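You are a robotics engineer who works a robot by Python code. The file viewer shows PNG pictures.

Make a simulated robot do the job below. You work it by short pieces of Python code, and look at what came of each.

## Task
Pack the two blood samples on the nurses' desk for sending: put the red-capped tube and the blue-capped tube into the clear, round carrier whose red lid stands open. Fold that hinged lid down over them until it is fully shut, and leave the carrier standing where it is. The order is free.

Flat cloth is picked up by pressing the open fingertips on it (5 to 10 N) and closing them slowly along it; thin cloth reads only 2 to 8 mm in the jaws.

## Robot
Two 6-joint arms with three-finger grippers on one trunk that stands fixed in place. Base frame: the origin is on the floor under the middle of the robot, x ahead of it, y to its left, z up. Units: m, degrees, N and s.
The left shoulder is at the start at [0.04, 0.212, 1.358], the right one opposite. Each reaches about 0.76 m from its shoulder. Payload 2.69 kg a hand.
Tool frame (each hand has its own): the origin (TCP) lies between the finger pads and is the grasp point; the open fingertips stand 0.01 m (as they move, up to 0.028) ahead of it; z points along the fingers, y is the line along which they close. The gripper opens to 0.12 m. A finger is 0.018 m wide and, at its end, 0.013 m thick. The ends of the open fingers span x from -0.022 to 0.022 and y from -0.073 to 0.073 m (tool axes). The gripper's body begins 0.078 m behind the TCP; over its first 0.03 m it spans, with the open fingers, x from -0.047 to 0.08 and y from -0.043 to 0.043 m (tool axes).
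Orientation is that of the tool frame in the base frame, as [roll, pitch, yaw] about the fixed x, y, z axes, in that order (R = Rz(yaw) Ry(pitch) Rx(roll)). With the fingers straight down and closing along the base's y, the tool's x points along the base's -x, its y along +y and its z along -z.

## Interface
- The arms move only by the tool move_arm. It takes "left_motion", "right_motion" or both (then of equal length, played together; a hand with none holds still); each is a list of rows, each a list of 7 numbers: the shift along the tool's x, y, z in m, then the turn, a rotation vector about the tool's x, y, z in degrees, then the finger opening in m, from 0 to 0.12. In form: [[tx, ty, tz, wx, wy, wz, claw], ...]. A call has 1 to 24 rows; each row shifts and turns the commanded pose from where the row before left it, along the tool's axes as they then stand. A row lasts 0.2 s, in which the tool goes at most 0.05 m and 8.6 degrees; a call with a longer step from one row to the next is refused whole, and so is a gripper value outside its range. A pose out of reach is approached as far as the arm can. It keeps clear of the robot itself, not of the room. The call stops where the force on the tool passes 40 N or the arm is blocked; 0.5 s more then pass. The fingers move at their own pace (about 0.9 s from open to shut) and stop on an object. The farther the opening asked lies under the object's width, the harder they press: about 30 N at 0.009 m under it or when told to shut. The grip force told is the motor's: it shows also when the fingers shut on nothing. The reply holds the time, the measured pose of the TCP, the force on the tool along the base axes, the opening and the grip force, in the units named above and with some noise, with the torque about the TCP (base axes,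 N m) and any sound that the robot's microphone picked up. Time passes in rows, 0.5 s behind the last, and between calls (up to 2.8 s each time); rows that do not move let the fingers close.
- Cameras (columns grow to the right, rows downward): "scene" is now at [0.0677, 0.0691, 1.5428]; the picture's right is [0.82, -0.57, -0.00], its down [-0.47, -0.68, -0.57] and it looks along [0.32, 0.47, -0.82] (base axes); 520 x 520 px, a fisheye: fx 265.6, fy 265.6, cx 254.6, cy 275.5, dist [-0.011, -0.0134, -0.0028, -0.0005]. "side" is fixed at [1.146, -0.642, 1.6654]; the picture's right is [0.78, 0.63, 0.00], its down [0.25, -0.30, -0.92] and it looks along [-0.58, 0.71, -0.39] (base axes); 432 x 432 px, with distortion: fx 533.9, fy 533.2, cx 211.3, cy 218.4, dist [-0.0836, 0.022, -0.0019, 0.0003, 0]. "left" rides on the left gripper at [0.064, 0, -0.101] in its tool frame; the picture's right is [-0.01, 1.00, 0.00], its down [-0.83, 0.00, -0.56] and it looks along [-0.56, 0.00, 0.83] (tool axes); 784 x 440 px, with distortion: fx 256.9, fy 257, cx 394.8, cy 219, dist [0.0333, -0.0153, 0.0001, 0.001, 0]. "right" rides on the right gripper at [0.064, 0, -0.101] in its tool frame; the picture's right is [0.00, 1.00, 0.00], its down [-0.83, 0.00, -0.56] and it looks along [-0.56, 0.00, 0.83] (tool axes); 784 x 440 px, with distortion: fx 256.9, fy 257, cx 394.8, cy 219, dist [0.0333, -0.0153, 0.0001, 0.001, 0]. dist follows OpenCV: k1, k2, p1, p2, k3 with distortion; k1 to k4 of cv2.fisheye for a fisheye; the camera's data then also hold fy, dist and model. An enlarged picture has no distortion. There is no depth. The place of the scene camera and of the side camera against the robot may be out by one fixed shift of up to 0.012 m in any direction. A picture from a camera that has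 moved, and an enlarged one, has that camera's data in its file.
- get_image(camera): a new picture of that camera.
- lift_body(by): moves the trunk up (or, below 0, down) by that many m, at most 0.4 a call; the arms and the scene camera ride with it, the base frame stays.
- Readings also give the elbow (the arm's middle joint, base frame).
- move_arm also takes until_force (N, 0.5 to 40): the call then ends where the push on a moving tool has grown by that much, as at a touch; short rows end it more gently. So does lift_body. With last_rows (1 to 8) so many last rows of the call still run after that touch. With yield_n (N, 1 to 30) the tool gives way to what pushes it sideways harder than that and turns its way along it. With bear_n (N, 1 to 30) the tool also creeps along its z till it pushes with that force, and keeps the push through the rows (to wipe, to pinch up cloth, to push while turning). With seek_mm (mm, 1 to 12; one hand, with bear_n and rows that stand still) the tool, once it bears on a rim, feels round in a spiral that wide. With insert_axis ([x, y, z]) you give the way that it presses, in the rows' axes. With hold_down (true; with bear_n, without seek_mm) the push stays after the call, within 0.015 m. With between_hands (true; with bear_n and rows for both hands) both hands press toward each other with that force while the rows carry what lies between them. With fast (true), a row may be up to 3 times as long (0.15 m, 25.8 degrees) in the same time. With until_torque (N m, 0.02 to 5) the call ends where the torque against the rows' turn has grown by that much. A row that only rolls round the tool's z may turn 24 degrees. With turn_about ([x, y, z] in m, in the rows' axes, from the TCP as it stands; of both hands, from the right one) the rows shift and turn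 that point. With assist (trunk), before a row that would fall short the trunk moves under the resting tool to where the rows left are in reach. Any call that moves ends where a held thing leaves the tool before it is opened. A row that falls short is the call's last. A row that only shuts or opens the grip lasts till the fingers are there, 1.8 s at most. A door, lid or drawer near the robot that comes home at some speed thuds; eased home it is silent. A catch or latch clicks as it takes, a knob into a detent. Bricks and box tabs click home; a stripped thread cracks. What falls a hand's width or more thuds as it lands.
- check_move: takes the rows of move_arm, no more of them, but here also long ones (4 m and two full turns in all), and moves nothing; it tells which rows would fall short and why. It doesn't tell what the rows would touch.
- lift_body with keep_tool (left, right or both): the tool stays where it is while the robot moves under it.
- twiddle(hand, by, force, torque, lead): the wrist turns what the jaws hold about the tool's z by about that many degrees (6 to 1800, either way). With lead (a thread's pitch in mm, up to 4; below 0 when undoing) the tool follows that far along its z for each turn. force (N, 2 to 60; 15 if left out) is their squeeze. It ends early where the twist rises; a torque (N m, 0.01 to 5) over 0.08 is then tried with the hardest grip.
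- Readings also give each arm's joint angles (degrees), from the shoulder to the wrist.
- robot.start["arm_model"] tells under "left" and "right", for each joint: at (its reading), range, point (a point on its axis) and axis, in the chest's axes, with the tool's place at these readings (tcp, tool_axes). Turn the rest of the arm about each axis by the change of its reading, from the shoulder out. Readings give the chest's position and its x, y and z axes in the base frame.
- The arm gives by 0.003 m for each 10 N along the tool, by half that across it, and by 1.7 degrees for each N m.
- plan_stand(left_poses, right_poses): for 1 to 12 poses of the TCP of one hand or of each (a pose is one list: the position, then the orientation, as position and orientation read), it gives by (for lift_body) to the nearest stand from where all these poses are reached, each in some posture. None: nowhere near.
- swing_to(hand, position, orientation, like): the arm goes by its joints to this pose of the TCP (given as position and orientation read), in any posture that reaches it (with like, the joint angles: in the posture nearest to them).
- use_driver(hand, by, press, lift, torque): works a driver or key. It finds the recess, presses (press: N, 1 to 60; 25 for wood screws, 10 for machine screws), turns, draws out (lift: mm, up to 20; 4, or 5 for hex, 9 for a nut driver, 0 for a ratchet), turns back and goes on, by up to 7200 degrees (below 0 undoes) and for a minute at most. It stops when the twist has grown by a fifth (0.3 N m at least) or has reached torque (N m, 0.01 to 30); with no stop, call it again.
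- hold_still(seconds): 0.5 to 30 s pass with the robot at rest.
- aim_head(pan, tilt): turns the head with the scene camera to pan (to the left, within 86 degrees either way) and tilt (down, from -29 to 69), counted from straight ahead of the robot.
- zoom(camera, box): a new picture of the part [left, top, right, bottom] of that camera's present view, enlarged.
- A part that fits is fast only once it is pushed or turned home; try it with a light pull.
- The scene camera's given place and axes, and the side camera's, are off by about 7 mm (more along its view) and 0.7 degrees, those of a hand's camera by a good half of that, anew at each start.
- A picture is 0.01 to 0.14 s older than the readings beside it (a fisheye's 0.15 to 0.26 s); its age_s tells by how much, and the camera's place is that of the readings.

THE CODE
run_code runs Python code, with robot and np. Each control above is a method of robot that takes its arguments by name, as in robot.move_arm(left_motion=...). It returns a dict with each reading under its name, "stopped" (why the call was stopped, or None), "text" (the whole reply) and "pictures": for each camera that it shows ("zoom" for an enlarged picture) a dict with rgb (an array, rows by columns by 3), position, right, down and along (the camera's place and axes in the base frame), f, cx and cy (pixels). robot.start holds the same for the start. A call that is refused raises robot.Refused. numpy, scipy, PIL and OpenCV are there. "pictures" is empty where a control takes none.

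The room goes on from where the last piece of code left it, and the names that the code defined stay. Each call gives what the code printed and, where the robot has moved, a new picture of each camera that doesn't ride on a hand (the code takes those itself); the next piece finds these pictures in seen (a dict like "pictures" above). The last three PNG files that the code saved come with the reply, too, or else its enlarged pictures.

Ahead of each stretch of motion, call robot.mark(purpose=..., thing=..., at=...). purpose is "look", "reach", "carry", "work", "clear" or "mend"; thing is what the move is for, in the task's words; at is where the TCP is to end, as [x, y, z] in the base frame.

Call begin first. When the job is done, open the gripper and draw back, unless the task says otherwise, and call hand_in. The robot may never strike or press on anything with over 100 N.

Request:
begin()

```text
The code runs in /workdir/runs/start0.
time: 0.0
left_position: [0.3013, 0.4333, 1.3856]
left_orientation: [-179.9, 0.0, -180.0]
left_wrist_force: [-0.3, 0.3, -0.2]
left_wrist_torque: [-0.02, -0.03, -0.01]
left_finger_gap: 0.1201
left_gripper_force: 0.0
left_joint angles: [1.2, 137.5, 0.0, 88.2, 137.6, -92.5, -1.3]
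left_elbow: [0.0647, 0.4105, 1.577]
right_position: [0.552, -0.2113, 1.1364]
right_orientation: [-180.0, 0.1, -180.0]
right_wrist_force: [-0.2, 0.2, -1.3]
right_wrist_torque: [0.01, 0.02, 0.03]
right_finger_gap: 0.12
right_gripper_force: 0.1
right_joint angles: [69.3, 0.0, 0.0, 45.8, 0.0, -115.2, 0.0]
right_elbow: [0.3229, -0.2105, 1.2821]
trunk travel left (down, up): [-0.485, 0.013]
chest position: [-0.0004, -0.0003, 1.3587]
chest axes: [[1.0, 0.0, -0.0002], [0.0, 1.0, -0.0002], [0.0002, 0.0002, 1.0]]
head pan, tilt: [55.4, 55.1]
at 0 s; pictures: scene, side
```

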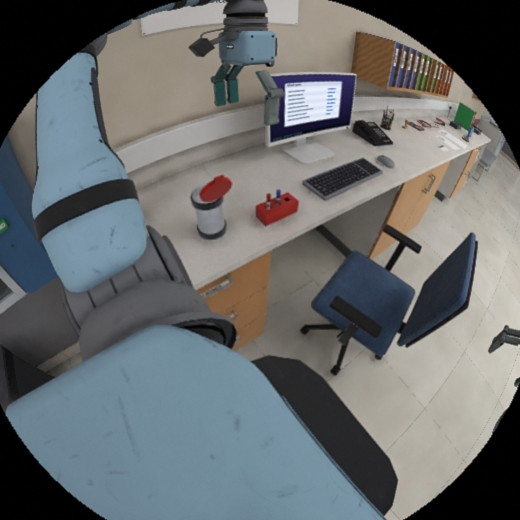

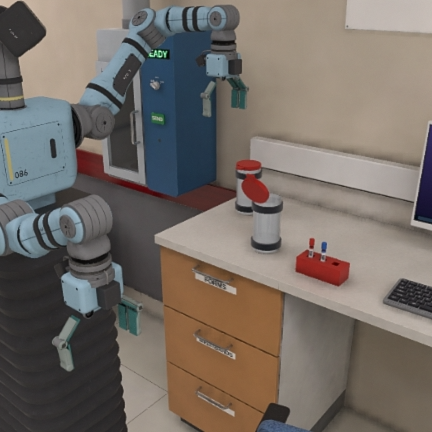

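```python
import numpy as np, cv2, json
from PIL import Image
print(robot.start.keys())
print(robot.start['arm_model'])
def save(p,name):
    Image.fromarray(np.asarray(p['rgb']).astype(np.uint8)).save(name)
z1=robot.zoom(camera='scene',box=[180,160,310,260])
z2=robot.zoom(camera='side',box=[220,145,360,295])
l=robot.get_image(camera='left')
for z in (z1,z2):
    print(z['text'])
    print({k:v for k,v in z['pictures']['zoom'].items() if k!='rgb'}, z['pictures']['zoom']['rgb'].shape)
print({k:v for k,v in l['pictures']['left'].items() if k!='rgb'})
save(z1['pictures']['zoom'],'a.png');save(z2['pictures']['zoom'],'b.png');save(l['pictures']['left'],'c.png')
```

```text
dict_keys(['stopped', 'text', 'time', 'left_position', 'left_orientation', 'left_wrist_force', 'left_wrist_torque', 'left_finger_gap', 'left_gripper_force', 'left_joint angles', 'left_elbow', 'right_position', 'right_orientation', 'right_wrist_force', 'right_wrist_torque', 'right_finger_gap', 'right_gripper_force', 'right_joint angles', 'right_elbow', 'trunk travel left (down, up)', 'chest position', 'chest axes', 'head pan, tilt', 'pictures', 'arm_model'])
{'left': {'at': [1.21, 137.53, 0.0, 88.19, 137.6, -92.51, -1.26], 'range': [[-66.0, 170.0], [-23.0, 147.0], [0.0, 0.0], [2.0, 144.0], [-164.0, 164.0], [-115.0, 115.0], [-172.0, 172.0]], 'point': [[0.0398, 0.1472, 0.0001], [0.0398, 0.2118, 0.0001], [0.0384, 0.2712, 0.065], [0.0629, 0.4097, 0.2169], [0.1379, 0.4301, 0.2408], [0.3001, 0.4335, 0.248], [0.3002, 0.4334, 0.193]], 'axis': [[0.0, -1.0, -0.0002], [0.9998, 0.0, 0.0212], [0.0, 0.0, 0.0], [0.0143, 0.7378, -0.6749], [-0.9988, -0.0214, -0.0446], [0.0213, -0.9998, 0.0018], [-0.0008, 0.0018, 1.0]], 'slides': [False, False, False, False, False, False, False], 'tcp': [0.3003, 0.4331, 0.0276], 'tool_axes':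 [[-1.0, 0.0008, -0.0008], [0.0008, 1.0, -0.0018], [0.0008, -0.0018, -1.0]]}, 'right': {'at': [69.35, 0.0, 0.0, 45.81, 0.0, -115.17, 0.01], 'range': [[-66.0, 170.0], [-23.0, 147.0], [0.0, 0.0], [2.0, 144.0], [-164.0, 164.0], [-115.0, 115.0], [-172.0, 172.0]], 'point': [[0.0398, -0.1476, 0.0001], [0.0398, -0.2123, 0.0001], [0.122, -0.2123, -0.0309], [0.3238, -0.2123, -0.0773], [0.4048, -0.2123, -0.0699], [0.5518, -0.2123, -0.0008], [0.5518, -0.2123, -0.0558]], 'axis': [[0.0, -1.0, -0.0002], [-0.3526, 0.0002, -0.9358], [0.0, 0.0, 0.0], [0.0, -1.0, -0.0002], [0.9051, -0.0001, 0.4252], [0.0, -1.0, -0.0002], [0.0, 0.0002, -1.0]], 'slides': [False, False, False, False, False, False, False], 'tcp': [0.5518, -0.2123, -0.2212], 'tool_axes': [[-1.0, 0.0003, 0.0], [0.0003, 1.0, 0.0002], [0.0, 0.0002, -1.0]]}}
3.64 times; it has an f, cx and cy of its own
{'position': array([0.0677, 0.0691, 1.5428]), 'right': array([ 8.235e-01, -5.673e-01, -1.000e-04]), 'down': array([-0.4652, -0.6753, -0.5724]), 'along': array([ 0.3246,  0.4714, -0.82  ]), 'f': 967.2, 'cx': 300.2, 'cy': 520.5, 'age_s': 0.249} (520, 520, 3)
2.85 times; it has an f, cx and cy of its own
{'position': array([ 1.146 , -0.642 ,  1.6654]), 'right': array([0.7758, 0.631 , 0.    ]), 'down': array([ 0.2478, -0.3047, -0.9196]), 'along': array([-0.5803,  0.7134, -0.3928]), 'f': 1523.7, 'cx': -10.5, 'cy': 210.7, 'age_s': 0.015} (432, 432, 3)
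{'position': array([0.2327, 0.4355, 1.4872]), 'right': array([ 0.0045,  1.    , -0.0031]), 'down': array([ 0.8313, -0.0021,  0.5558]), 'along': array([ 0.5558, -0.005 , -0.8313]), 'f': 256.9, 'cx': 394.8, 'cy': 219.0, 'fy': 257.0, 'dist': array([ 0.0333, -0.0153,  0.0001,  0.001 ,  0.    ]), 'model': 'radial', 'age_s': 0.045}
at 0 s; pictures: a.png, b.png, c.png
```

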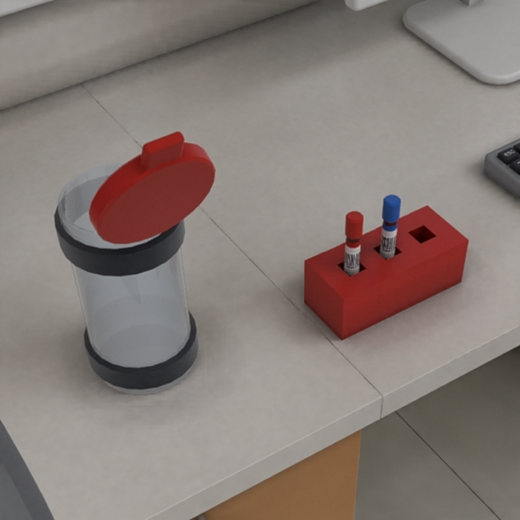

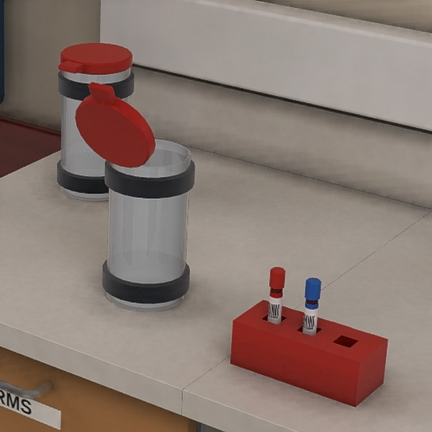

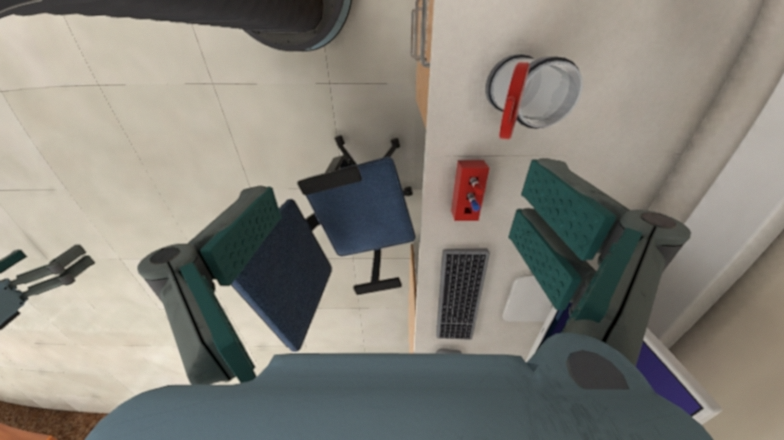

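```python
def Z(cam,box,name=None):
    z=robot.zoom(camera=cam,box=box); p=z['pictures']['zoom']
    if name: save(p,name)
    return p
sc_c=Z('scene',[175,170,247,242],'a.png')
sd_c=Z('side',[225,172,305,256],'b.png')
lf_c=Z('left',[470,42,600,146],'c.png')
for p in (sc_c,sd_c,lf_c): print({k:v for k,v in p.items() if k!='rgb'},p['rgb'].shape)
```

```text
{'position': array([0.0677, 0.0691, 1.5428]), 'right': array([ 8.235e-01, -5.673e-01, -1.000e-04]), 'down': array([-0.4652, -0.6753, -0.5724]), 'along': array([ 0.3246,  0.4714, -0.82  ]), 'f': 1685.5, 'cx': 561.1, 'cy': 733.8, 'age_s': 0.249} (520, 520, 3)
{'position': array([ 1.146 , -0.642 ,  1.6654]), 'right': array([0.7758, 0.631 , 0.    ]), 'down': array([ 0.2478, -0.3047, -0.9196]), 'along': array([-0.5803,  0.7134, -0.3928]), 'f': 2734.7, 'cx': -59.8, 'cy': 238.4, 'age_s': 0.015} (432, 432, 3)
{'position': array([0.2327, 0.4355, 1.4872]), 'right': array([ 0.0045,  1.    , -0.0031]), 'down': array([ 0.8313, -0.0021,  0.5558]), 'along': array([ 0.5558, -0.005 , -0.8313]), 'f': 1108.8, 'cx': -202.8, 'cy': 753.1, 'age_s': 0.045} (443, 784, 3)
at 0 s; pictures: a.png, b.png, c.png
```

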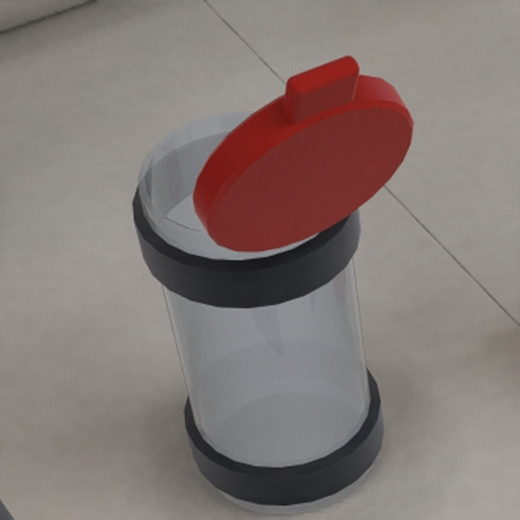

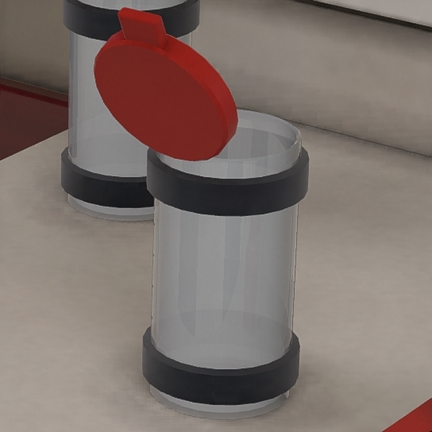

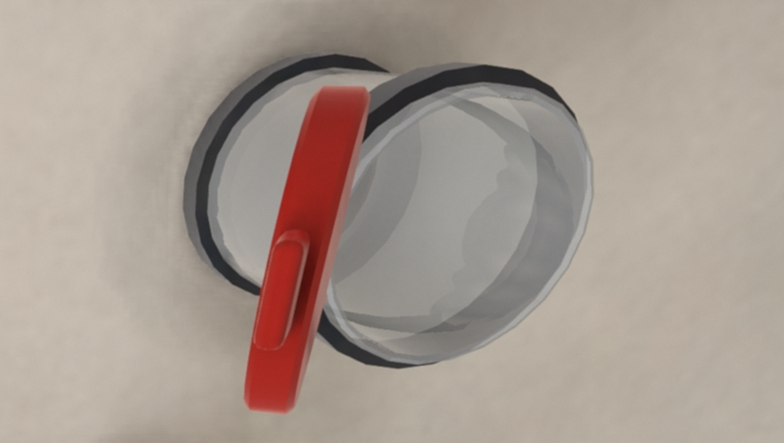

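```python
sc_r=Z('scene',[252,180,302,230],'a.png')
sd_r=Z('side',[286,225,358,297],'b.png')
lf_r=Z('left',[410,152,540,226],'c.png')
for p in (sc_r,sd_r,lf_r): print({k:v for k,v in p.items() if k!='rgb'},p['rgb'].shape)
```

```text
{'position': array([0.0677, 0.0691, 1.5428]), 'right': array([ 8.235e-01, -5.673e-01, -1.000e-04]), 'down': array([-0.4652, -0.6753, -0.5724]), 'along': array([ 0.3246,  0.4714, -0.82  ]), 'f': 1939.8, 'cx': 86.1, 'cy': 797.0, 'age_s': 0.249} (520, 520, 3)
{'position': array([ 1.146 , -0.642 ,  1.6654]), 'right': array([0.7758, 0.631 , 0.    ]), 'down': array([ 0.2478, -0.3047, -0.9196]), 'along': array([-0.5803,  0.7134, -0.3928]), 'f': 3153.5, 'cx': -441.9, 'cy': -38.4, 'age_s': 0.015} (432, 432, 3)
{'position': array([0.2327, 0.4355, 1.4872]), 'right': array([ 0.0045,  1.    , -0.0031]), 'down': array([ 0.8313, -0.0021,  0.5558]), 'along': array([ 0.5558, -0.005 , -0.8313]), 'f': 1543.7, 'cx': -85.3, 'cy': 401.5, 'age_s': 0.045} (443, 784, 3)
at 0 s; pictures: a.png, b.png, c.png
```

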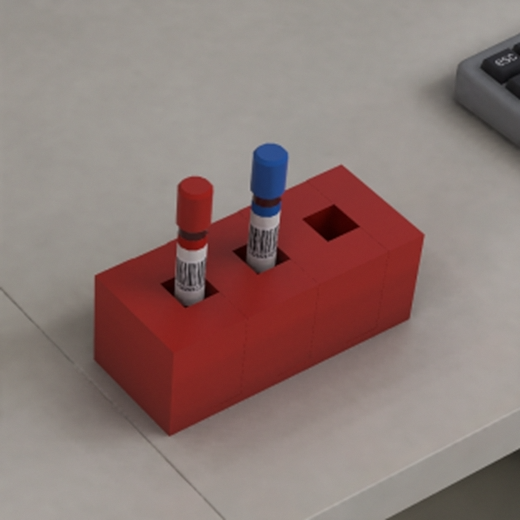

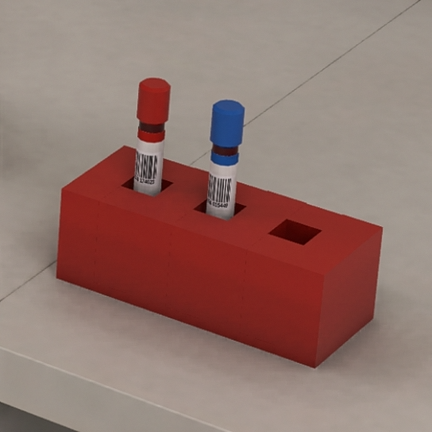

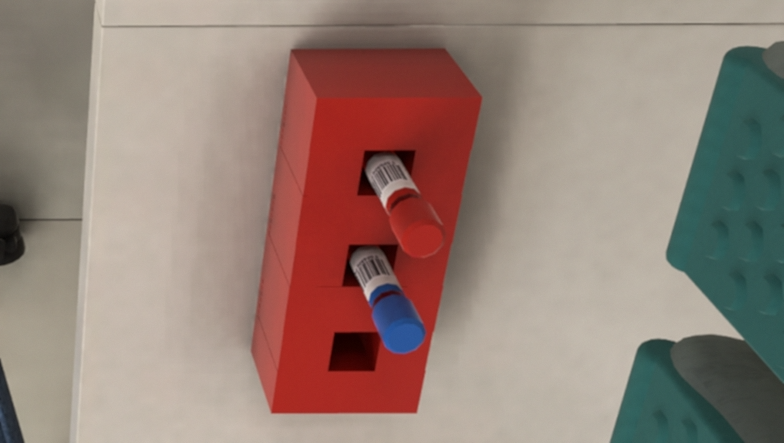

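```python
np.set_printoptions(precision=4,suppress=True)
def ray(p,u,v):
    d=np.array(p['along'])+np.array(p['right'])*(u-p['cx'])/p['f']+np.array(p['down'])*(v-p['cy'])/p['f']
    return np.array(p['position']),d/np.linalg.norm(d)
def proj(p,X):
    d=np.atleast_2d(X)-np.array(p['position']); z=d@np.array(p['along'])
    return np.stack([p['cx']+p['f']*(d@np.array(p['right']))/z,p['cy']+p['f']*(d@np.array(p['down']))/z],-1)
def tri(*obs):
    A=np.zeros((3,3));b=np.zeros(3);rs=[]
    for p,u,v in obs:
        o,d=ray(p,u,v);M=np.eye(3)-np.outer(d,d);A+=M;b+=M@o;rs.append((o,M))
    X=np.linalg.solve(A,b)
    return X,[round(float(np.linalg.norm(M@(X-o)))*1000,1) for o,M in rs]
def onz(p,u,v,z):
    o,d=ray(p,u,v);return o+d*(z-o[2])/d[2]
pts={'redtop':[(sc_r,195.5,187),(sd_r,154,84),(lf_r,423,239)],
'bluetop':[(sc_r,270,153),(sd_r,228,106),(lf_r,404,336)],
'rack_top_-x-y':[(sc_r,173,351),(sd_r,62,189),(lf_r,317,97)],
'rack_top_-x+y':[(sc_r,95,275),(sd_r,125,146),(lf_r,481,97)],
'rack_top_+x+y':[(sc_r,341,165),(sd_r,382,227),(lf_r,417,412)],
'rack_top_+x-y':[(sc_r,424,235),(sd_r,322,274),(lf_r,273,412)],
'rack_bot_-x-y':[(sc_r,169,435),(sd_r,57,279),(lf_r,292,49)],
'rack_bot_+x-y':[(sc_r,410,319),(sd_r,316,367),(lf_r,252,350)],
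'tabtop':[(sc_c,322,70),(sd_c,140,12),(lf_c,279,290)],
}
for k,o in pts.items():
    print(k,*tri(*o),'| sc+lf',tri(o[0],o[2])[0],'sd+lf',tri(o[1],o[2])[0],'sc+sd',tri(o[0],o[1])[0])
```

```text
redtop [0.4942 0.6127 1.0077] [4.8, 3.6, 7.7] | sc+lf [0.487  0.6056 1.0162] sd+lf [0.4917 0.6153 1.0047] sc+sd [0.4982 0.6115 1.0107]
bluetop [0.5343 0.6127 1.0078] [5.1, 3.6, 7.9] | sc+lf [0.527  0.6063 1.0153] sd+lf [0.5318 0.6155 1.0047] sc+sd [0.5382 0.6112 1.0112]
rack_top_-x-y [0.4638 0.5832 0.9529] [4.5, 3.8, 7.7] | sc+lf [0.4567 0.5764 0.9629] sd+lf [0.4614 0.5855 0.9498] sc+sd [0.4679 0.5828 0.9552]
rack_top_-x+y [0.4642 0.644  0.9528] [4.5, 4.0, 7.8] | sc+lf [0.4561 0.6348 0.9646] sd+lf [0.4618 0.6466 0.9496] sc+sd [0.4682 0.6436 0.9553]
rack_top_+x+y [0.6052 0.6436 0.9529] [5.5, 3.7, 7.9] | sc+lf [0.6006 0.6396 0.9564] sd+lf [0.6026 0.6472 0.9499] sc+sd [0.6089 0.6406 0.9571]
rack_top_+x-y [0.6046 0.5824 0.9532] [5.7, 3.6, 7.7] | sc+lf [0.6025 0.5805 0.9536] sd+lf [0.6018 0.5861 0.9504] sc+sd [0.6082 0.5789 0.9575]
rack_bot_-x-y [0.4642 0.5838 0.9023] [4.1, 3.9, 7.2] | sc+lf [0.4583 0.578  0.9108] sd+lf [0.4618 0.5862 0.8996] sc+sd [0.4681 0.5831 0.9045]
rack_bot_+x-y [0.6056 0.5829 0.9029] [5.6, 4.6, 8.0] | sc+lf [0.603  0.5806 0.9034] sd+lf [0.6028 0.5868 0.9003] sc+sd [0.6094 0.5798 0.9073]
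tabtop [0.3023 0.5657 1.1774] [5.0, 5.2, 9.1] | sc+lf [0.2946 0.5531 1.1922] sd+lf [0.2998 0.5677 1.173 ] sc+sd [0.3068 0.5692 1.1778]
at 0 s; pictures: none, as the robot has not moved
```

```python
sd_g=Z('side',[180,28,270,124],'a.png')
sc_g=Z('scene',[180,0,300,130],'b.png')
sd_c2=Z('side',[215,148,287,220],'c.png')
for p in (sd_g,sc_g,sd_c2): print({k:v for k,v in p.items() if k!='rgb'},p['rgb'].shape)
```

```text
{'position': array([ 1.146 , -0.642 ,  1.6654]), 'right': array([0.7758, 0.631 , 0.    ]), 'down': array([ 0.2478, -0.3047, -0.9196]), 'along': array([-0.5803,  0.7134, -0.3928]), 'f': 2360.4, 'cx': 154.8, 'cy': 850.6, 'age_s': 0.015} (432, 432, 3)
{'position': array([0.0677, 0.0691, 1.5428]), 'right': array([ 0.8235, -0.5673, -0.0001]), 'down': array([-0.4652, -0.6753, -0.5724]), 'along': array([ 0.3246,  0.4714, -0.82  ]), 'f': 211.5, 'cx': 453.4, 'cy': 453.4, 'age_s': 0.249} (520, 520, 3)
{'position': array([ 1.146 , -0.642 ,  1.6654]), 'right': array([0.7758, 0.631 , 0.    ]), 'down': array([ 0.2478, -0.3047, -0.9196]), 'along': array([-0.5803,  0.7134, -0.3928]), 'f': 3193.6, 'cx': -22.1, 'cy': 422.4, 'age_s': 0.015} (432, 432, 3)
at 0 s; pictures: a.png, b.png, c.png
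```

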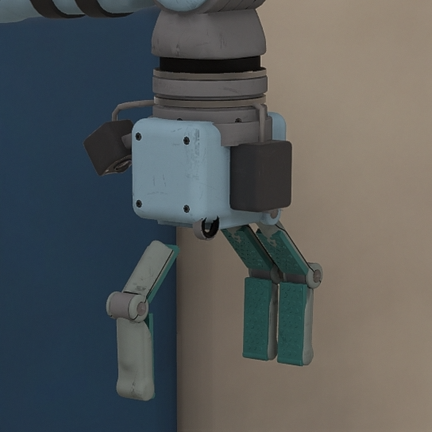

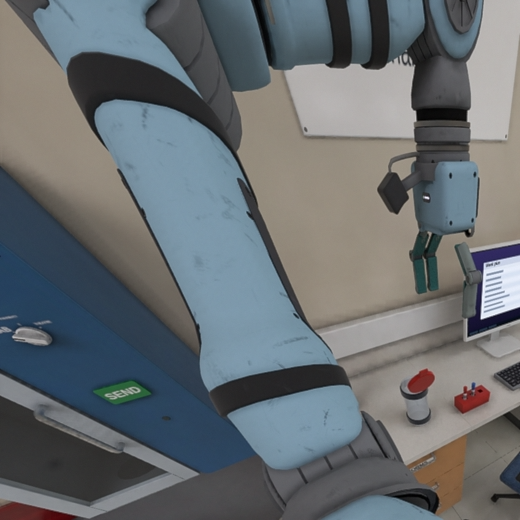

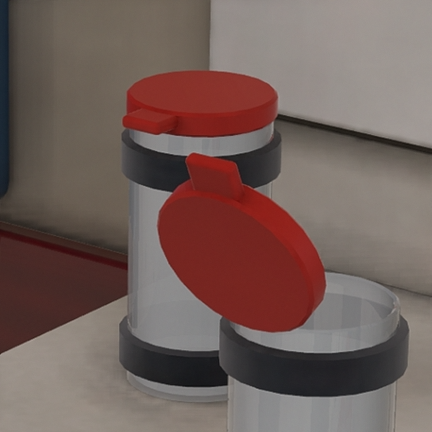

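```python
from scipy.optimize import least_squares
from scipy.spatial.transform import Rotation as Rot
def adj(p,d):
    q=dict(p);R=Rot.from_rotvec(d[3:]).as_matrix()
    q['position']=np.array(p['position'])+d[:3]
    for k in('right','down','along'): q[k]=R@np.array(p[k])
    return q
names=list(pts)
def res(x):
    D=x[:18].reshape(3,6);P=x[18:].reshape(-1,3);r=[]
    for i,k in enumerate(names):
        for j,(p,u,v) in enumerate(pts[k]):
            r+=list((proj(adj(p,D[j]),P[i])[0]-[u,v])/1.5)
    for j,(s,a) in enumerate([(0.008,0.5),(0.008,0.5),(0.003,0.3)]):
        r+=list(D[j,:3]/s)+list(D[j,3:]/np.radians(a))
    return np.array(r)
x0=np.concatenate([np.zeros(18)]+[tri(*pts[k])[0] for k in names])
s=least_squares(res,x0);D=s.x[:18].reshape(3,6);P=s.x[18:].reshape(-1,3)
print(s.cost,D[:,:3],np.degrees(D[:,3:]))
for k,p in zip(names,P):print(k,p)
A=[adj(sc_c,D[0]),adj(sd_c,D[1]),adj(lf_c,D[2])]
def circ(c,r,n=(0,0,1),N=360):
    n=np.array(n,float);n/=np.linalg.norm(n);a=np.cross(n,[1,0,0]);a/=np.linalg.norm(a);b=np.cross(n,a)
    t=np.linspace(0,2*np.pi,N)[:,None];return np.array(c)+r*(np.cos(t)*a+np.sin(t)*b)
def dcurve(p,C,uv):
    q=proj(p,C);a=q[:-1];e=q[1:]-a;out=[]
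    for w in uv:
        t=np.clip(((w-a)*e).sum(1)/(e*e).sum(1),0,1);d=np.linalg.norm(a+e*t[:,None]-w,axis=1);out.append(d.min())
    return np.array(out)
rim=[np.array([(138,183),(148,153),(175,128),(215,115),(145,215),(175,243),(215,258)]),
     np.array([(245,111),(275,117),(298,131),(301,143),(285,158),(250,167)]),
     np.array([(500,85),(550,98),(582,135),(593,190),(575,255),(530,315),(470,354),(410,362),(360,345),(400,112),(450,89)])]
def r2(x): return np.concatenate([dcurve(A[j],circ(x[:3],x[3]),rim[j]) for j in range(3)])
s2=least_squares(r2,[0.3,0.63,1.08,0.04]);print('rim',s2.x,s2.fun)
def overlay(p,curves,name,sc=2):
    im=cv2.resize(np.asarray(p['rgb']).astype(np.uint8),None,fx=sc,fy=sc,interpolation=cv2.INTER_CUBIC)
    for C in curves:
        q=((proj(p,C)+0.5)*sc-0.5).round().astype(np.int32)
        if len(q)==1: cv2.circle(im,tuple(map(int,q[0])),3,(0,255,0),1)
        else: cv2.polylines(im,[q],False,(0,255,0),1)
    Image.fromarray(im).save(name)
c=s2.x
for j,n in enumerate('abc'): overlay(A[j],[circ(c[:3],c[3]),circ([c[0],c[1],P[6][2]],c[3])],n+'.png')
```

```text
7.20097800191958 [[-0.0015  0.0011 -0.0119]
 [-0.0034 -0.0038 -0.002 ]
 [ 0.0007  0.0004  0.002 ]] [[-0.0218 -0.2605  0.6819]
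 [ 0.0383  0.0991  0.3052]
 [-0.1812  0.0788 -0.1603]]
redtop [0.4855 0.608  1.0093]
bluetop [0.5251 0.6083 1.0095]
rack_top_-x-y [0.4557 0.5787 0.9547]
rack_top_-x+y [0.4559 0.6387 0.9547]
rack_top_+x+y [0.5955 0.6394 0.9549]
rack_top_+x-y [0.5952 0.5789 0.9551]
rack_bot_-x-y [0.4563 0.5793 0.9043]
rack_bot_+x-y [0.5964 0.5793 0.905 ]
tabtop [0.2951 0.5608 1.1769]
rim [0.2969 0.658  1.071  0.0448] [ 0.298   3.1731  5.661   3.7703  3.4584  8.7373 13.9546  4.7054  4.2737
  0.9374  4.0934  2.9675  0.4215  7.2528  5.4602  3.479   0.5736  2.378
  2.8002  2.3366  2.0647  4.2531  1.5735  2.2833]
at 0 s; pictures: a.png, b.png, c.png
```

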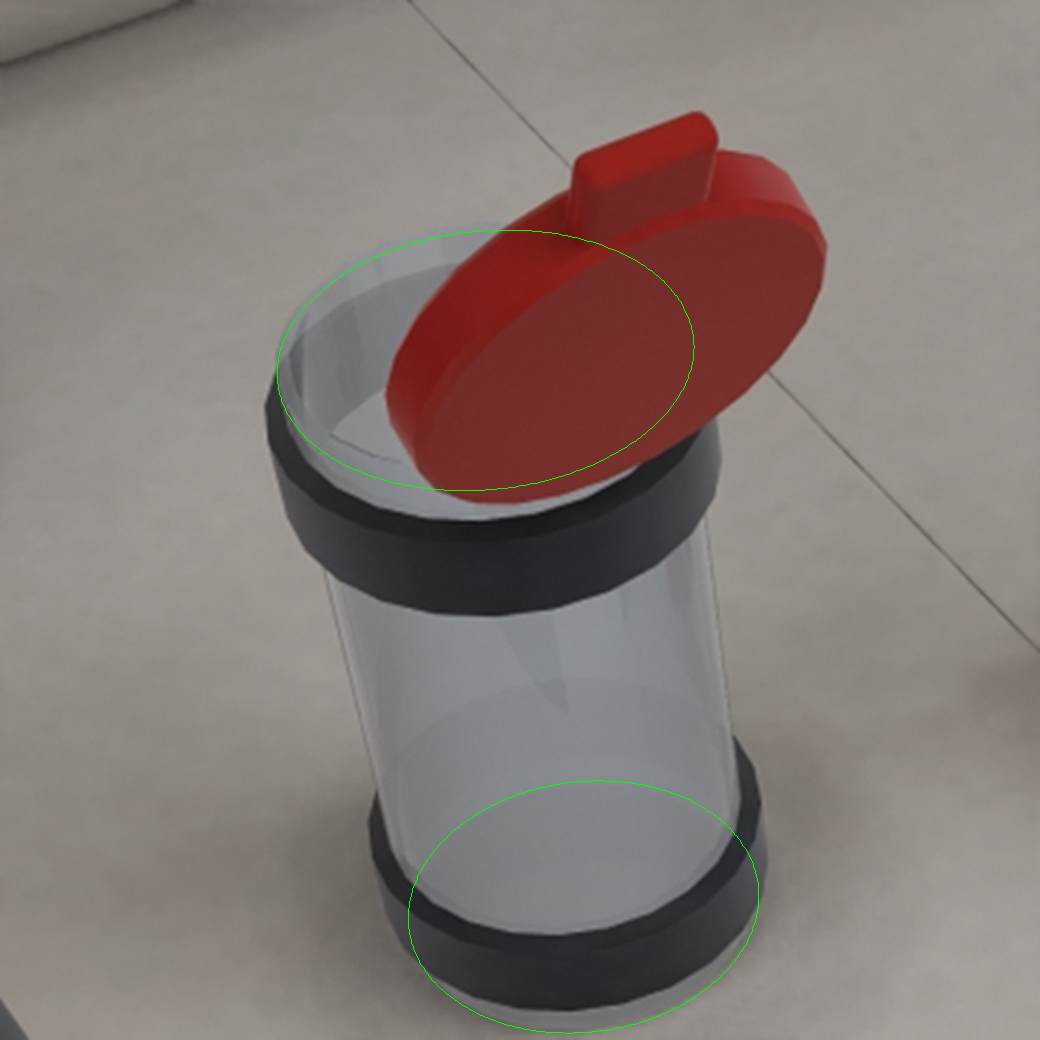

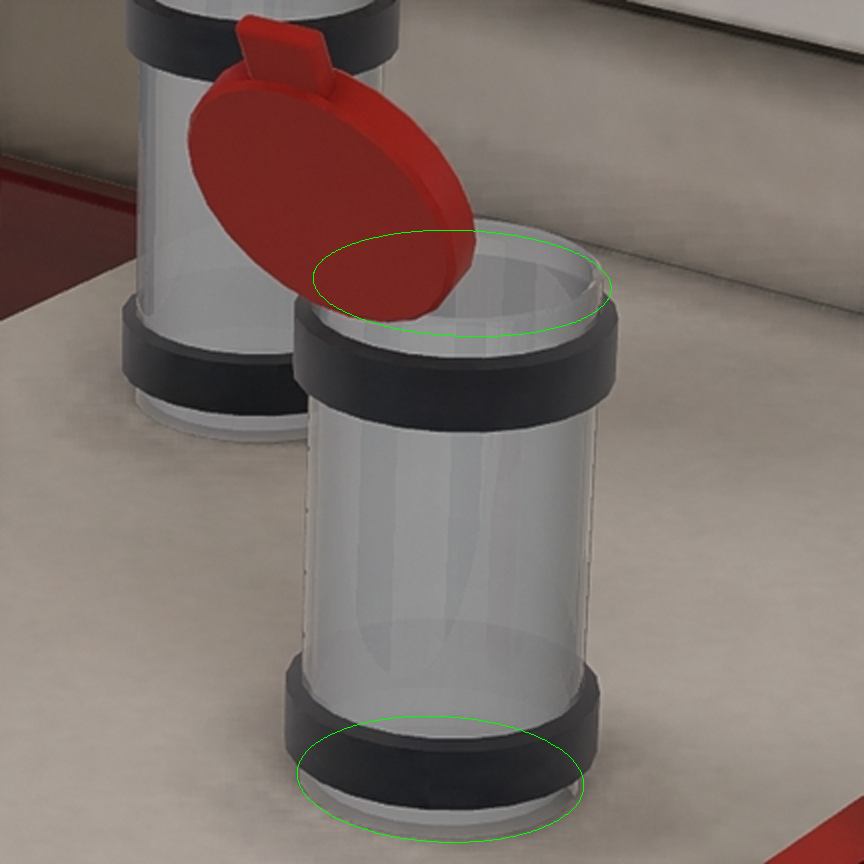

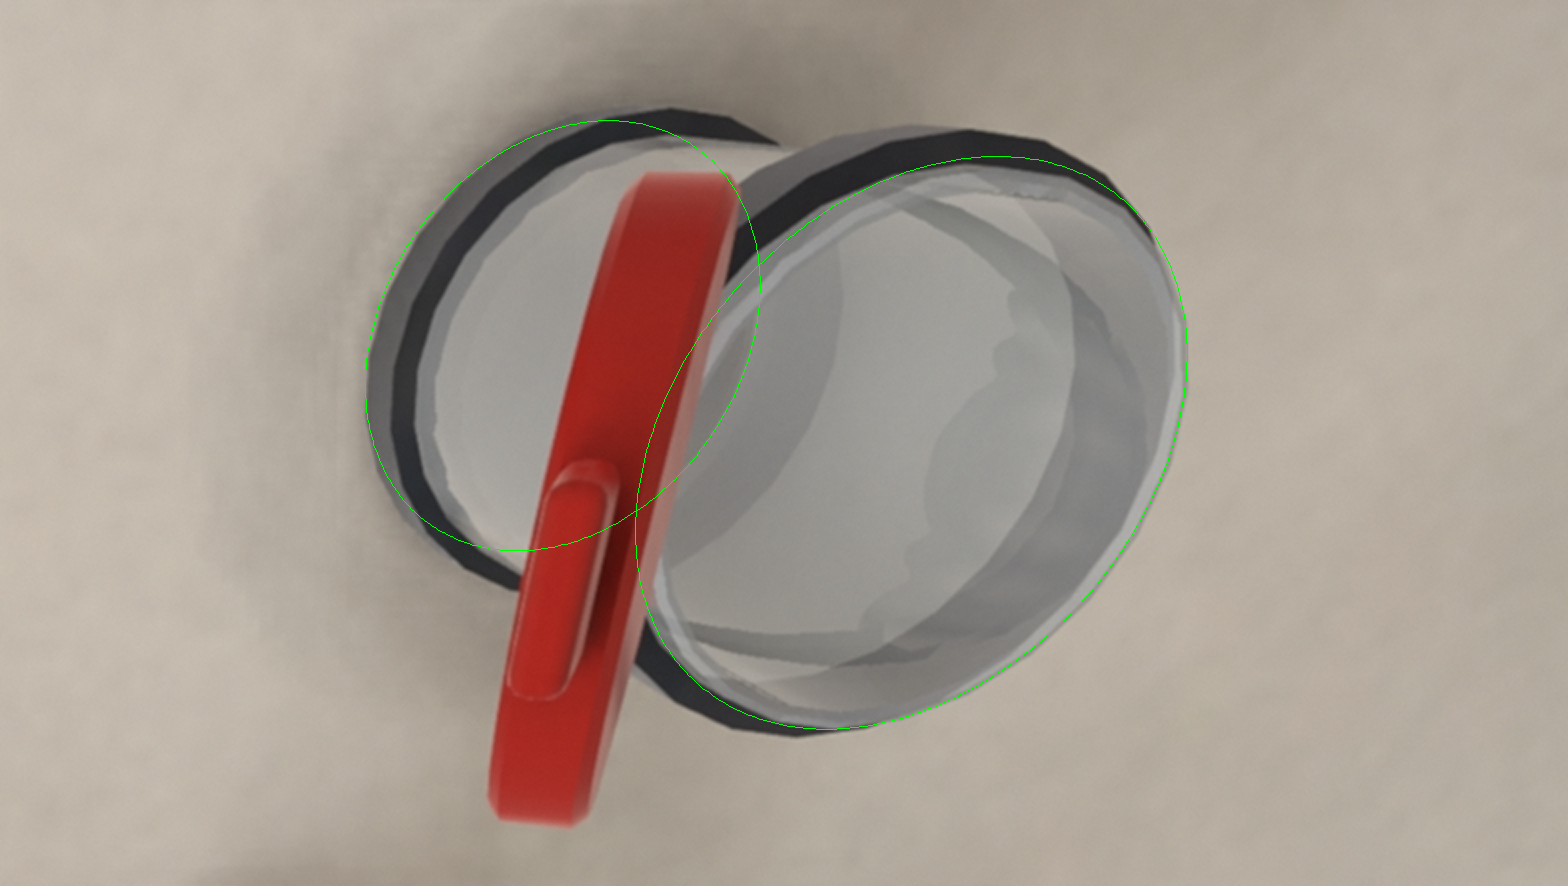

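```python
AM=robot.start['arm_model']['left']
at=np.array(AM['at']);rng=np.array(AM['range']);JP=np.array(AM['point']);JA=np.array(AM['axis'])
def fk(q,chest=np.array([0,0,1.3587]),full=False):
    R=np.eye(3);t=np.zeros(3);ps=[]
    for i in range(7):
        ps.append(R@JP[i]+t+chest)
        if i==2: continue
        Ri=Rot.from_rotvec(JA[i]/np.linalg.norm(JA[i])*np.radians(q[i]-at[i])).as_matrix()
        ti=JP[i]-Ri@JP[i]; t=R@ti+t; R=R@Ri
    p=R@np.array(AM['tcp'])+t+chest;Rt=R@np.array(AM['tool_axes']).T
    return (p,Rt,np.array(ps)) if full else (p,Rt)
idx=[0,1,3,4,5,6]
def ik(p,R,cz,q0):
    def f(x):
        q=np.zeros(7);q[idx]=x;pp,RR=fk(q,np.array([0,0,cz]))
        return np.concatenate([(pp-p)*1000,np.degrees(Rot.from_matrix(RR@R.T).as_rotvec())*3])
    s=least_squares(f,np.clip(np.array(q0,float)[idx],rng[idx,0]+.01,rng[idx,1]-.01),bounds=(rng[idx,0],rng[idx,1]),max_nfev=60)
    q=np.zeros(7);q[idx]=s.x;return q,np.linalg.norm(s.fun)
def allik(p,R,cz,n=14):
    out=[];g=np.random.default_rng(0)
    for k in range(n):
        q,e=ik(p,R,cz,g.uniform(rng[:,0],rng[:,1]+1e-9))
        if e<1 and not any(np.abs(q-o).max()<3 for o in out): out.append(q)
    return out
R0=np.diag([-1.,1,-1])
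def Rtool(az,tilt,roll=0):
    # fingers lean from straight down toward azimuth az by tilt
    return (Rot.from_euler('z',az,degrees=True)*Rot.from_euler('y',-tilt,degrees=True)).as_matrix()@R0@Rot.from_euler('z',roll,degrees=True).as_matrix()
for cz in (1.3587,1.26,1.19):
  for nm,p,az,tl in [('blue',[0.525,0.608,0.995],39,30),('blue',[0.525,0.608,0.995],39,45),('car',[0.296,0.657,1.03],60,5),('car',[0.296,0.657,1.19],60,30)]:
    print(cz,nm,tl,[q.round(0) for q in allik(np.array(p),Rtool(az,tl),cz,10)])
# lid fit
lidf=[np.array([(420,430),(440,372),(490,318),(560,268),(640,228),(720,205),(790,205),(822,240),(815,295),(770,365),(700,430),(600,482),(510,503),(440,488)])/2,
      np.array([(190,140),(200,100),(235,80),(290,90),(360,125),(420,180),(452,240),(448,290),(415,319),(350,316),(280,277),(220,215)])/2]
def r3(x):
    n=Rot.from_euler('xz',[x[4],x[5]],degrees=True).apply([0,0,1])
    return np.concatenate([dcurve(A[j],circ(x[:3],x[3],n),lidf[j]) for j in range(2)]+[dcurve(A[2],circ(x[:3],x[3],n),np.array([(620,200),(575,350),(545,470),(510,640),(489,790)])/2)])
s3=least_squares(r3,[0.295,0.585,1.115,0.043,115,0]);print(s3.x,s3.fun)
```

```text
1.3587 blue 30 []
1.3587 blue 45 [array([  36.,   38.,    0.,   44., -163.,   43., -161.]), array([ 36.,  38.,   0.,  44.,  17., -43.,  19.])]
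1.3587 car 5 [array([  21.,   66.,    0.,   50., -123.,   87., -156.]), array([ 21.,  66.,   0.,  50.,  57., -87.,  24.])]
1.3587 car 30 []
1.26 blue 30 [array([ 57.,  41.,   0.,  38.,  17., -72.,   7.])]
1.26 blue 45 [array([  36.,   44.,    0.,   63., -160.,   63., -159.]), array([ 36.,  44.,   0.,  63.,  20., -63.,  21.])]
1.26 car 5 [array([  28.,   74.,    0.,   57., -121.,  101., -153.]), array([  28.,   74.,    0.,   57.,   59., -101.,   27.]), array([ -33.,  106.,    0.,   57.,  -61.,   66., -153.])]
1.26 car 30 []
1.19 blue 30 [array([ 64.,  42.,   0.,  43.,  15., -82.,   6.]), array([ -66.,  138.,    0.,   43.,  -23.,   37., -170.])]
1.19 blue 45 [array([  43.,   47.,    0.,   68., -159.,   74., -160.]), array([ 43.,  47.,   0.,  68.,  21., -74.,  20.]), array([ -55.,  133.,    0.,   68.,  -91.,   15., -108.])]
1.19 car 5 [array([  49.,   71.,    0.,   55., -136.,  115., -160.]), array([  49.,   71.,    0.,   55.,   44., -115.,   21.]), array([ -22.,  109.,    0.,   55.,  -65.,   78., -153.]), array([-22., 109.,   0.,  55., 115., -78.,  27.])]
1.19 car 30 [array([  22.,  106.,    0.,   79., -100.,   93., -137.]), array([ 22., 106.,   0.,  79.,  80., -93.,  43.])]
[  0.2957   0.5826   1.1174   0.0453 115.0576  -0.2178] [1.1555 2.4177 1.8396 0.5859 0.066  0.0974 1.2445 1.7885 2.3316 0.3849
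 2.1866 1.715  0.8117 0.9651 1.5228 0.1733 0.7029 1.616  1.0578 0.5906
 1.6646 0.6522 0.6808 0.2225 1.3532 1.9137 0.1702 1.278  1.6725 0.91
 0.5197]
at 0 s; pictures: none, as the robot has not moved
```

```python
red=np.array([0.4855,0.608,0.999]);blue=np.array([0.5251,0.6083,0.999]);car=np.array([0.296,0.657,1.075])
def tcp_for(g,R,ahead=0.013): return np.array(g)-R[:,2]*ahead
plan=[('red pre',red+[-0.02,-0.01,0.09],25,25),('red',red,25,25),('red up',red+[0,0,0.07],25,25),('mid',[0.40,0.64,1.18],15,22),
('over',[0.30,0.657,1.185],5,14),('in',[0.30,0.657,1.10],5,12),('deep',[0.30,0.657,1.03],5,8),
('blue pre',blue+[-0.02,-0.01,0.09],30,30),('blue',blue,30,30),('blue up',blue+[0,0,0.07],30,30),
('lid0',[0.296,0.53,1.22],90,10),('lid1',[0.296,0.53,1.165],90,10),('lid2',[0.296,0.61,1.17],90,10),('lid3',[0.296,0.68,1.10],90,12)]
for cz in (1.30,1.27,1.24):
    q=np.array([57,41,0,45,17,-72,7.]);print(cz)
    for nm,g,az,tl in plan:
        R=Rtool(az,tl,90 if nm[:3]=='lid' else 0);q1,e=ik(tcp_for(g,R),R,cz,[57,50,0,50,30,-80,7.]);print('  ',nm,q1.round(0),round(e,1))
```

```text
1.3
   red pre [ 47.  55.   0.  64.  39. -94.   1.] 0.0
   red [ 46.  48.   0.  47.  35. -77.  -6.] 0.0
   red up [ 53.  50.   0.  52.  33. -88.  -5.] 0.0
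   mid [  65.   63.    0.   54.   39. -108.  -22.] 0.0
   over [  54.   77.    0.   56.   55. -115.  -33.] 0.6
   in [  8.  90.   0.  58.  91. -86. -27.] 1.7
   deep [ 17.  77.   0.  54.  73. -90. -30.] 0.0
   blue pre [ 52.  48.   0.  59.  29. -88.   4.] 0.0
   blue [ 53.  43.   0.  38.  26. -68.  -3.] 0.0
   blue up [ 58.  45.   0.  45.  24. -80.  -2.] 0.0
   lid0 [  5. 115.   0.  94. 105. -94.   3.] 0.0
   lid1 [  24.   87.    0.  100.   80. -115.    6.] 3.2
   lid2 [  31.   83.    0.   81.   67. -115.  -15.] 7.9
   lid3 [  39.   72.    0.   58.   43. -107.  -37.] 0.0
1.27
   red pre [ 52.  54.   0.  64.  37. -98.  -1.] 0.0
   red [ 48.  49.   0.  50.  34. -82.  -5.] 0.0
   red up [ 58.  50.   0.  52.  30. -92.  -6.] 0.0
   mid [  75.   60.    0.   50.   30. -112.  -26.] 0.0
   over [  53.   80.    0.   60.   60. -115.  -30.] 11.9
   in [ 26.  85.   0.  58.  77. -99. -27.] 0.0
   deep [ 22.  78.   0.  55.  72. -94. -29.] 0.0
   blue pre [ 56.  48.   0.  59.  27. -92.   3.] 0.0
   blue [ 54.  44.   0.  42.  25. -74.  -2.] 0.0
   blue up [ 62.  45.   0.  46.  22. -84.  -2.] 0.0
   lid0 [  3. 121.   0.  90. 111. -93.  -1.] 0.0
   lid1 [  6. 109.   0.  96. 100. -95.   5.] 0.0
   lid2 [ -3. 112.   0.  74. 102. -91. -15.] 0.0
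   lid3 [  49.   70.    0.   57.   35. -113.  -41.] 0.0
1.24
   red pre [  59.   53.    0.   62.   33. -103.   -3.] 0.0
   red [ 52.  50.   0.  52.  33. -87.  -5.] 0.0
   red up [ 63.  50.   0.  51.  27. -96.  -8.] 0.0
   mid [  86.   57.    0.   44.   19. -114.  -31.] 0.0
   over [  53.   83.    0.   64.   63. -115.  -27.] 23.7
   in [  47.   78.    0.   56.   59. -111.  -32.] 0.0
   deep [  30.   78.    0.   55.   67. -101.  -30.] 0.0
   blue pre [ 62.  48.   0.  58.  25. -96.   1.] 0.0
   blue [ 57.  45.   0.  45.  25. -78.  -2.] 0.0
   blue up [ 67.  45.   0.  45.  20. -87.  -3.] 0.0
   lid0 [  2. 126.   0.  85. 116. -94.  -5.] 0.0
   lid1 [  5. 116.   0.  93. 106. -94.   2.] 0.0
   lid2 [ -4. 117.   0.  70. 107. -91. -18.] 0.0
   lid3 [  53.   70.    0.   58.   34. -115.  -43.] 7.8
at 0 s; pictures: none, as the robot has not moved
```

```python
from scipy.interpolate import PchipInterpolator, CubicSpline
from scipy.spatial.transform import Slerp
last=robot.start
def pose(r=None):
    r=r or last
    return np.array(r['left_position']),Rot.from_euler('xyz',r['left_orientation'],degrees=True).as_matrix()
def show(r):
    global last; last=r
    for k in ('stopped','time','left_position','left_orientation','left_wrist_force','left_wrist_torque','left_finger_gap','left_gripper_force','left_joint angles','chest position'): print(k,r.get(k),end='; ')
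    print()
    for ln in r['text'].split('\n'):
        if not ln.startswith(('left_','right_','time','trunk','chest','head')): print('   >',ln)
def rows_of(poses,start=None):
    p,R=start or pose();rows=[]
    for p1,R1,g in poses:
        rows.append([*map(float,R.T@(p1-p)),*map(float,np.degrees(Rot.from_matrix(R.T@R1).as_rotvec())),float(g)]);p,R=p1,R1
    return rows
def path(wps,g0,n,start=None,ease=0.7):
    p,R=start or pose()
    Ps=np.array([p]+[w[0] for w in wps]);Rs=[R]+[w[1] for w in wps];gs=[g0]+[w[2] for w in wps]
    rv=np.array([Rot.from_matrix(R.T@x).as_rotvec() for x in Rs])
    s=np.r_[0,np.cumsum(np.maximum(np.linalg.norm(np.diff(Ps,axis=0),axis=1),0.3*np.linalg.norm(np.diff(rv,axis=0),axis=1))+1e-5)];s/=s[-1]
    u=np.arange(1,n+1)/n;u=(1-ease)*u+ease*(0.5-0.5*np.cos(np.pi*u))
    fp,fr,fg=PchipInterpolator(s,Ps),PchipInterpolator(s,rv),PchipInterpolator(s,gs)
    return [(fp(x),R@Rot.from_rotvec(fr(x)).as_matrix(),float(np.clip(fg(x),0,0.12))) for x in u]
Rr=Rtool(25,26)
cz=1.30
p_sw=tcp_for(red+[-0.03,-0.02,0.15],Rr)
q1,e=ik(p_sw,Rr,cz,[57,50,0,50,30,-80,7.]);print(q1,e)
q0=np.array(robot.start['left_joint angles'])
for u in np.linspace(0,1,11):
    p,R,ps=fk(q0+(q1-q0)*u,np.array([0,0,cz]),True);print(round(u,1),p,R[:,2],ps[3])
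for g,az,t in [([0.40,0.64,1.17],12,18),([0.315,0.657,1.185],3,11),([0.31,0.657,1.15],3,10),([0.30,0.657,1.10],3,9),([0.299,0.657,1.06],3,9),([0.299,0.657,1.03],3,9),(blue,35,28)]:
    R=Rtool(az,t);print(g,*ik(tcp_for(g,R),R,cz,[57,50,0,50,30,-80,7.]))
```

```text
[  52.3896   56.549     0.       70.4911   39.4582 -103.4189    3.0844] 2.682998702474773e-13
0.0 [0.3003 0.4331 1.3274] [ 0.0007 -0.0023 -1.    ] [0.0629 0.4098 1.5168]
0.1 [0.298  0.4769 1.3216] [ 0.0858  0.0262 -0.996 ] [0.0468 0.4383 1.4881]
0.2 [0.2976 0.5166 1.3098] [ 0.161   0.0534 -0.9855] [0.0367 0.4622 1.4549]
0.3 [0.3004 0.551  1.2929] [ 0.2247  0.0785 -0.9713] [0.0334 0.4812 1.4188]
0.4 [0.3074 0.5791 1.272 ] [ 0.2767  0.1011 -0.9556] [0.0373 0.4948 1.3814]
0.5 [0.3193 0.6002 1.2486] [ 0.3174  0.1205 -0.9406] [0.0484 0.5027 1.3446]
0.6 [0.3366 0.6135 1.2246] [ 0.3478  0.1368 -0.9275] [0.0662 0.5049 1.3101]
0.7 [0.359  0.6187 1.2019] [ 0.3692  0.1503 -0.9171] [0.09   0.5012 1.2796]
0.8 [0.3862 0.6156 1.1825] [ 0.3835  0.1618 -0.9093] [0.1187 0.4917 1.2543]
0.9 [0.4171 0.6044 1.1682] [ 0.3922  0.1729 -0.9035] [0.1508 0.4767 1.2353]
1.0 [0.4503 0.5856 1.1607] [ 0.3973  0.1853 -0.8988] [0.1847 0.4564 1.2235]
[0.4, 0.64, 1.17] [  71.827    59.1841    0.       45.2002   29.6882 -108.9483  -30.1116] 2.6155023492875013e-13
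[0.315, 0.657, 1.185] [  56.8035   74.142     0.       55.3189   49.8689 -115.      -35.7174] 11.654752022154998
[0.31, 0.657, 1.15] [  56.1218   71.7349    0.       50.4705   45.9827 -114.3567  -38.921 ] 1.1495121586616272e-12
[0.3, 0.657, 1.1] [  30.3192   78.9334    0.       55.3826   68.4499 -101.1472  -31.7747] 5.62007273394917e-13
[0.299, 0.657, 1.06] [ 16.7504  80.5977   0.      56.1281  77.5033 -91.0064 -30.4081] 1.6196988614848432e-13
[0.299, 0.657, 1.03] [ 12.9879  78.6887   0.      55.2636  78.0266 -86.6407 -31.0381] 2.781223942774477e-13
[0.5251 0.6083 0.999 ] [ 57.2159  40.9926   0.      32.9442  20.2692 -68.5676   1.4457] 4.966197193246635e-13
at 0 s; pictures: none, as the robot has not moved
```

```python
sd_a=Z('side',[120,0,260,120])
p,R,ps=fk(q0,full=True)
overlay(adj(sd_a,D[1]),[np.vstack([ps[3:],p]),circ(ps[4]+[0.08,0,0.003],0.032,(1,0.02,0.04)),circ(ps[5],0.035,(0.02,1,0))],'a.png')
sd_b=Z('side',[0,185,160,380],'b.png')
hinge=np.array([0.296,0.610,1.079])
def lidpts(ang):
    c=np.array([0,0.047,0]);P=[circ(c+[0,0,z],0.0455,N=48) for z in (-0.004,0.009)]
    P.append(np.array([[x,0.109,z] for x in(-0.015,0,0.015) for z in(-0.002,0.006)]))
    return hinge+Rot.from_euler('x',ang,degrees=True).apply(np.vstack(P))
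LP=lidpts(115);print(LP[-6:])
def segd(P,a,b):
    e=b-a;t=np.clip((P-a)@e/(e@e),0,1);return np.linalg.norm(a+t[:,None]*e-P,axis=1).min()
def boxd(P,p,R,lo,hi):
    Q=(P-p)@R;return np.linalg.norm(np.maximum(0,np.maximum(np.array(lo)-Q,Q-np.array(hi))),axis=1).min()
def clear(p,R,cz,q0=[57,50,0,50,30,-80,7.],L=None):
    L=LP if L is None else L
    q,e=ik(p,R,cz,q0);_,_,ps=fk(q,np.array([0,0,cz]),True)
    return q.round(0),round(e,1),'fore',round(segd(L,ps[4]+(ps[4]-ps[5])*0.4,ps[5]),3),'neck',round(segd(L,ps[5],p-R[:,2]*0.14),3),'body',round(boxd(L,p,R,[-0.065,-0.045,-0.15],[0.09,0.045,-0.078]),3)
for cz in (1.33,1.30):
  for az,t in [(25,26),(35,26),(40,26),(45,26),(40,30),(45,30)]:
    R=Rtool(az,t);print(cz,az,t,*clear(tcp_for(red,R),R,cz))
R=Rtool(39,29);print(*clear(tcp_for(blue,R),R,1.30))
```

```text
[[0.281  0.5657 1.1786]
 [0.281  0.5585 1.1753]
 [0.296  0.5657 1.1786]
 [0.296  0.5585 1.1753]
 [0.311  0.5657 1.1786]
 [0.311  0.5585 1.1753]]
1.33 25 26 [ 43.  47.   0.  45.  36. -71.  -7.] 0.0 fore 0.045 neck 0.079 body 0.0
1.33 35 26 [ 42.  45.   0.  48.  29. -73.   6.] 0.0 fore 0.056 neck 0.088 body 0.016
1.33 40 26 [ 43.  44.   0.  48.  26. -74.  12.] 0.0 fore 0.063 neck 0.093 body 0.027
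1.33 45 26 [ 44.  43.   0.  48.  22. -74.  18.] 0.0 fore 0.07 neck 0.098 body 0.037
1.33 40 30 [ 36.  46.   0.  56.  27. -71.  17.] 0.0 fore 0.059 neck 0.085 body 0.027
1.33 45 30 [ 38.  44.   0.  56.  23. -73.  22.] 0.0 fore 0.068 neck 0.092 body 0.037
1.3 25 26 [ 44.  49.   0.  49.  36. -77.  -5.] 0.0 fore 0.039 neck 0.079 body 0.0
1.3 35 26 [ 44.  47.   0.  52.  30. -78.   7.] 0.0 fore 0.052 neck 0.088 body 0.016
1.3 40 26 [ 44.  46.   0.  52.  26. -79.  13.] 0.0 fore 0.059 neck 0.093 body 0.027
1.3 45 26 [ 45.  45.   0.  52.  23. -80.  18.] 0.0 fore 0.067 neck 0.098 body 0.037
1.3 40 30 [ 38.  47.   0.  60.  28. -76.  17.] 0.0 fore 0.057 neck 0.085 body 0.027
1.3 45 30 [ 39.  46.   0.  60.  24. -78.  23.] 0.0 fore 0.065 neck 0.092 body 0.037
[ 55.  40.   0.  37.  18. -69.   8.] 0.0 fore 0.086 neck 0.122 body 0.053
at 0 s; pictures: a.png, b.png
```

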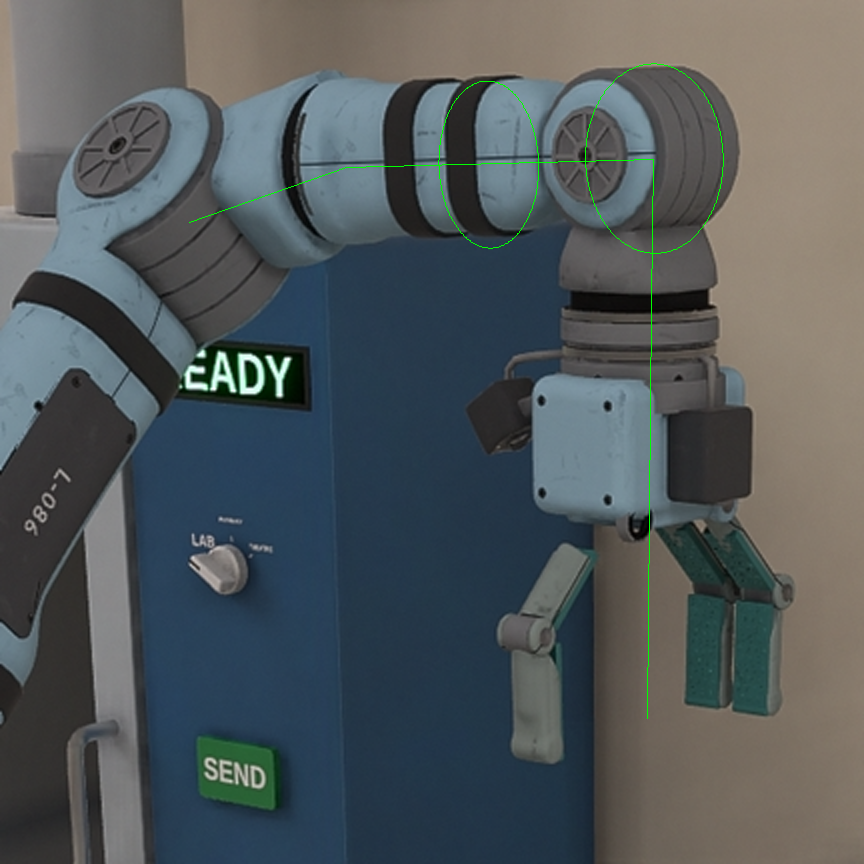

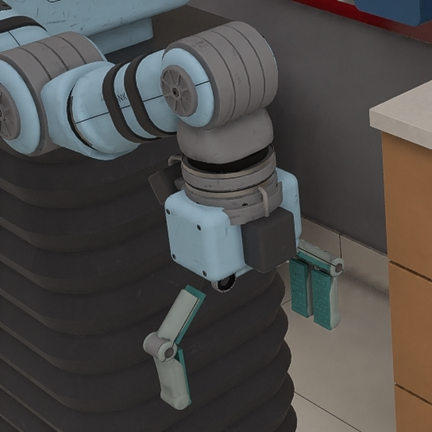

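```python
Rr=Rtool(43,26)
def eul(R): return [float(a) for a in Rot.from_matrix(R).as_euler('xyz',degrees=True)]
def L(v): return [float(a) for a in v]
p_sw=tcp_for(red+[-0.02,-0.02,0.16],Rr)
q1,e=ik(p_sw,Rr,1.309,[57,50,0,50,30,-80,7.]);print(q1,e)
mn=9
for u in np.linspace(0,1,21):
    p,R,ps=fk(q0+(q1-q0)*u,np.array([0,0,1.309]),True)
    mn=min(mn,boxd(LP,p,R,[-0.065,-0.045,-0.15],[0.09,0.045,-0.078]),boxd(LP,p,R,[-0.025,-0.08,-0.08],[0.025,0.08,0.012]))
print('clearance',mn)
assert e<1 and mn>0.035
robot.mark(purpose='reach',thing='red-capped tube',at=L(tcp_for(red,Rr)))
show(robot.lift_body(by=-0.05))
show(robot.swing_to(hand='left',position=L(p_sw),orientation=eul(Rr),like=L(q1)))
h1=robot.get_image(camera='left')['pictures']['left'];save(h1,'a.png');pose_h1=pose()
```

```text
[  56.8465   49.575     0.       69.5682   23.6951 -106.8196   17.2925] 4.225153703642391e-13
clearance 0.025024995095279227
Traceback (most recent call last):
  File "code11", line 12, in <module>
    assert e<1 and mn>0.035
           ^^^^^^^^^^^^^^^^
AssertionError
at 0 s; pictures: none, as the robot has not moved
```

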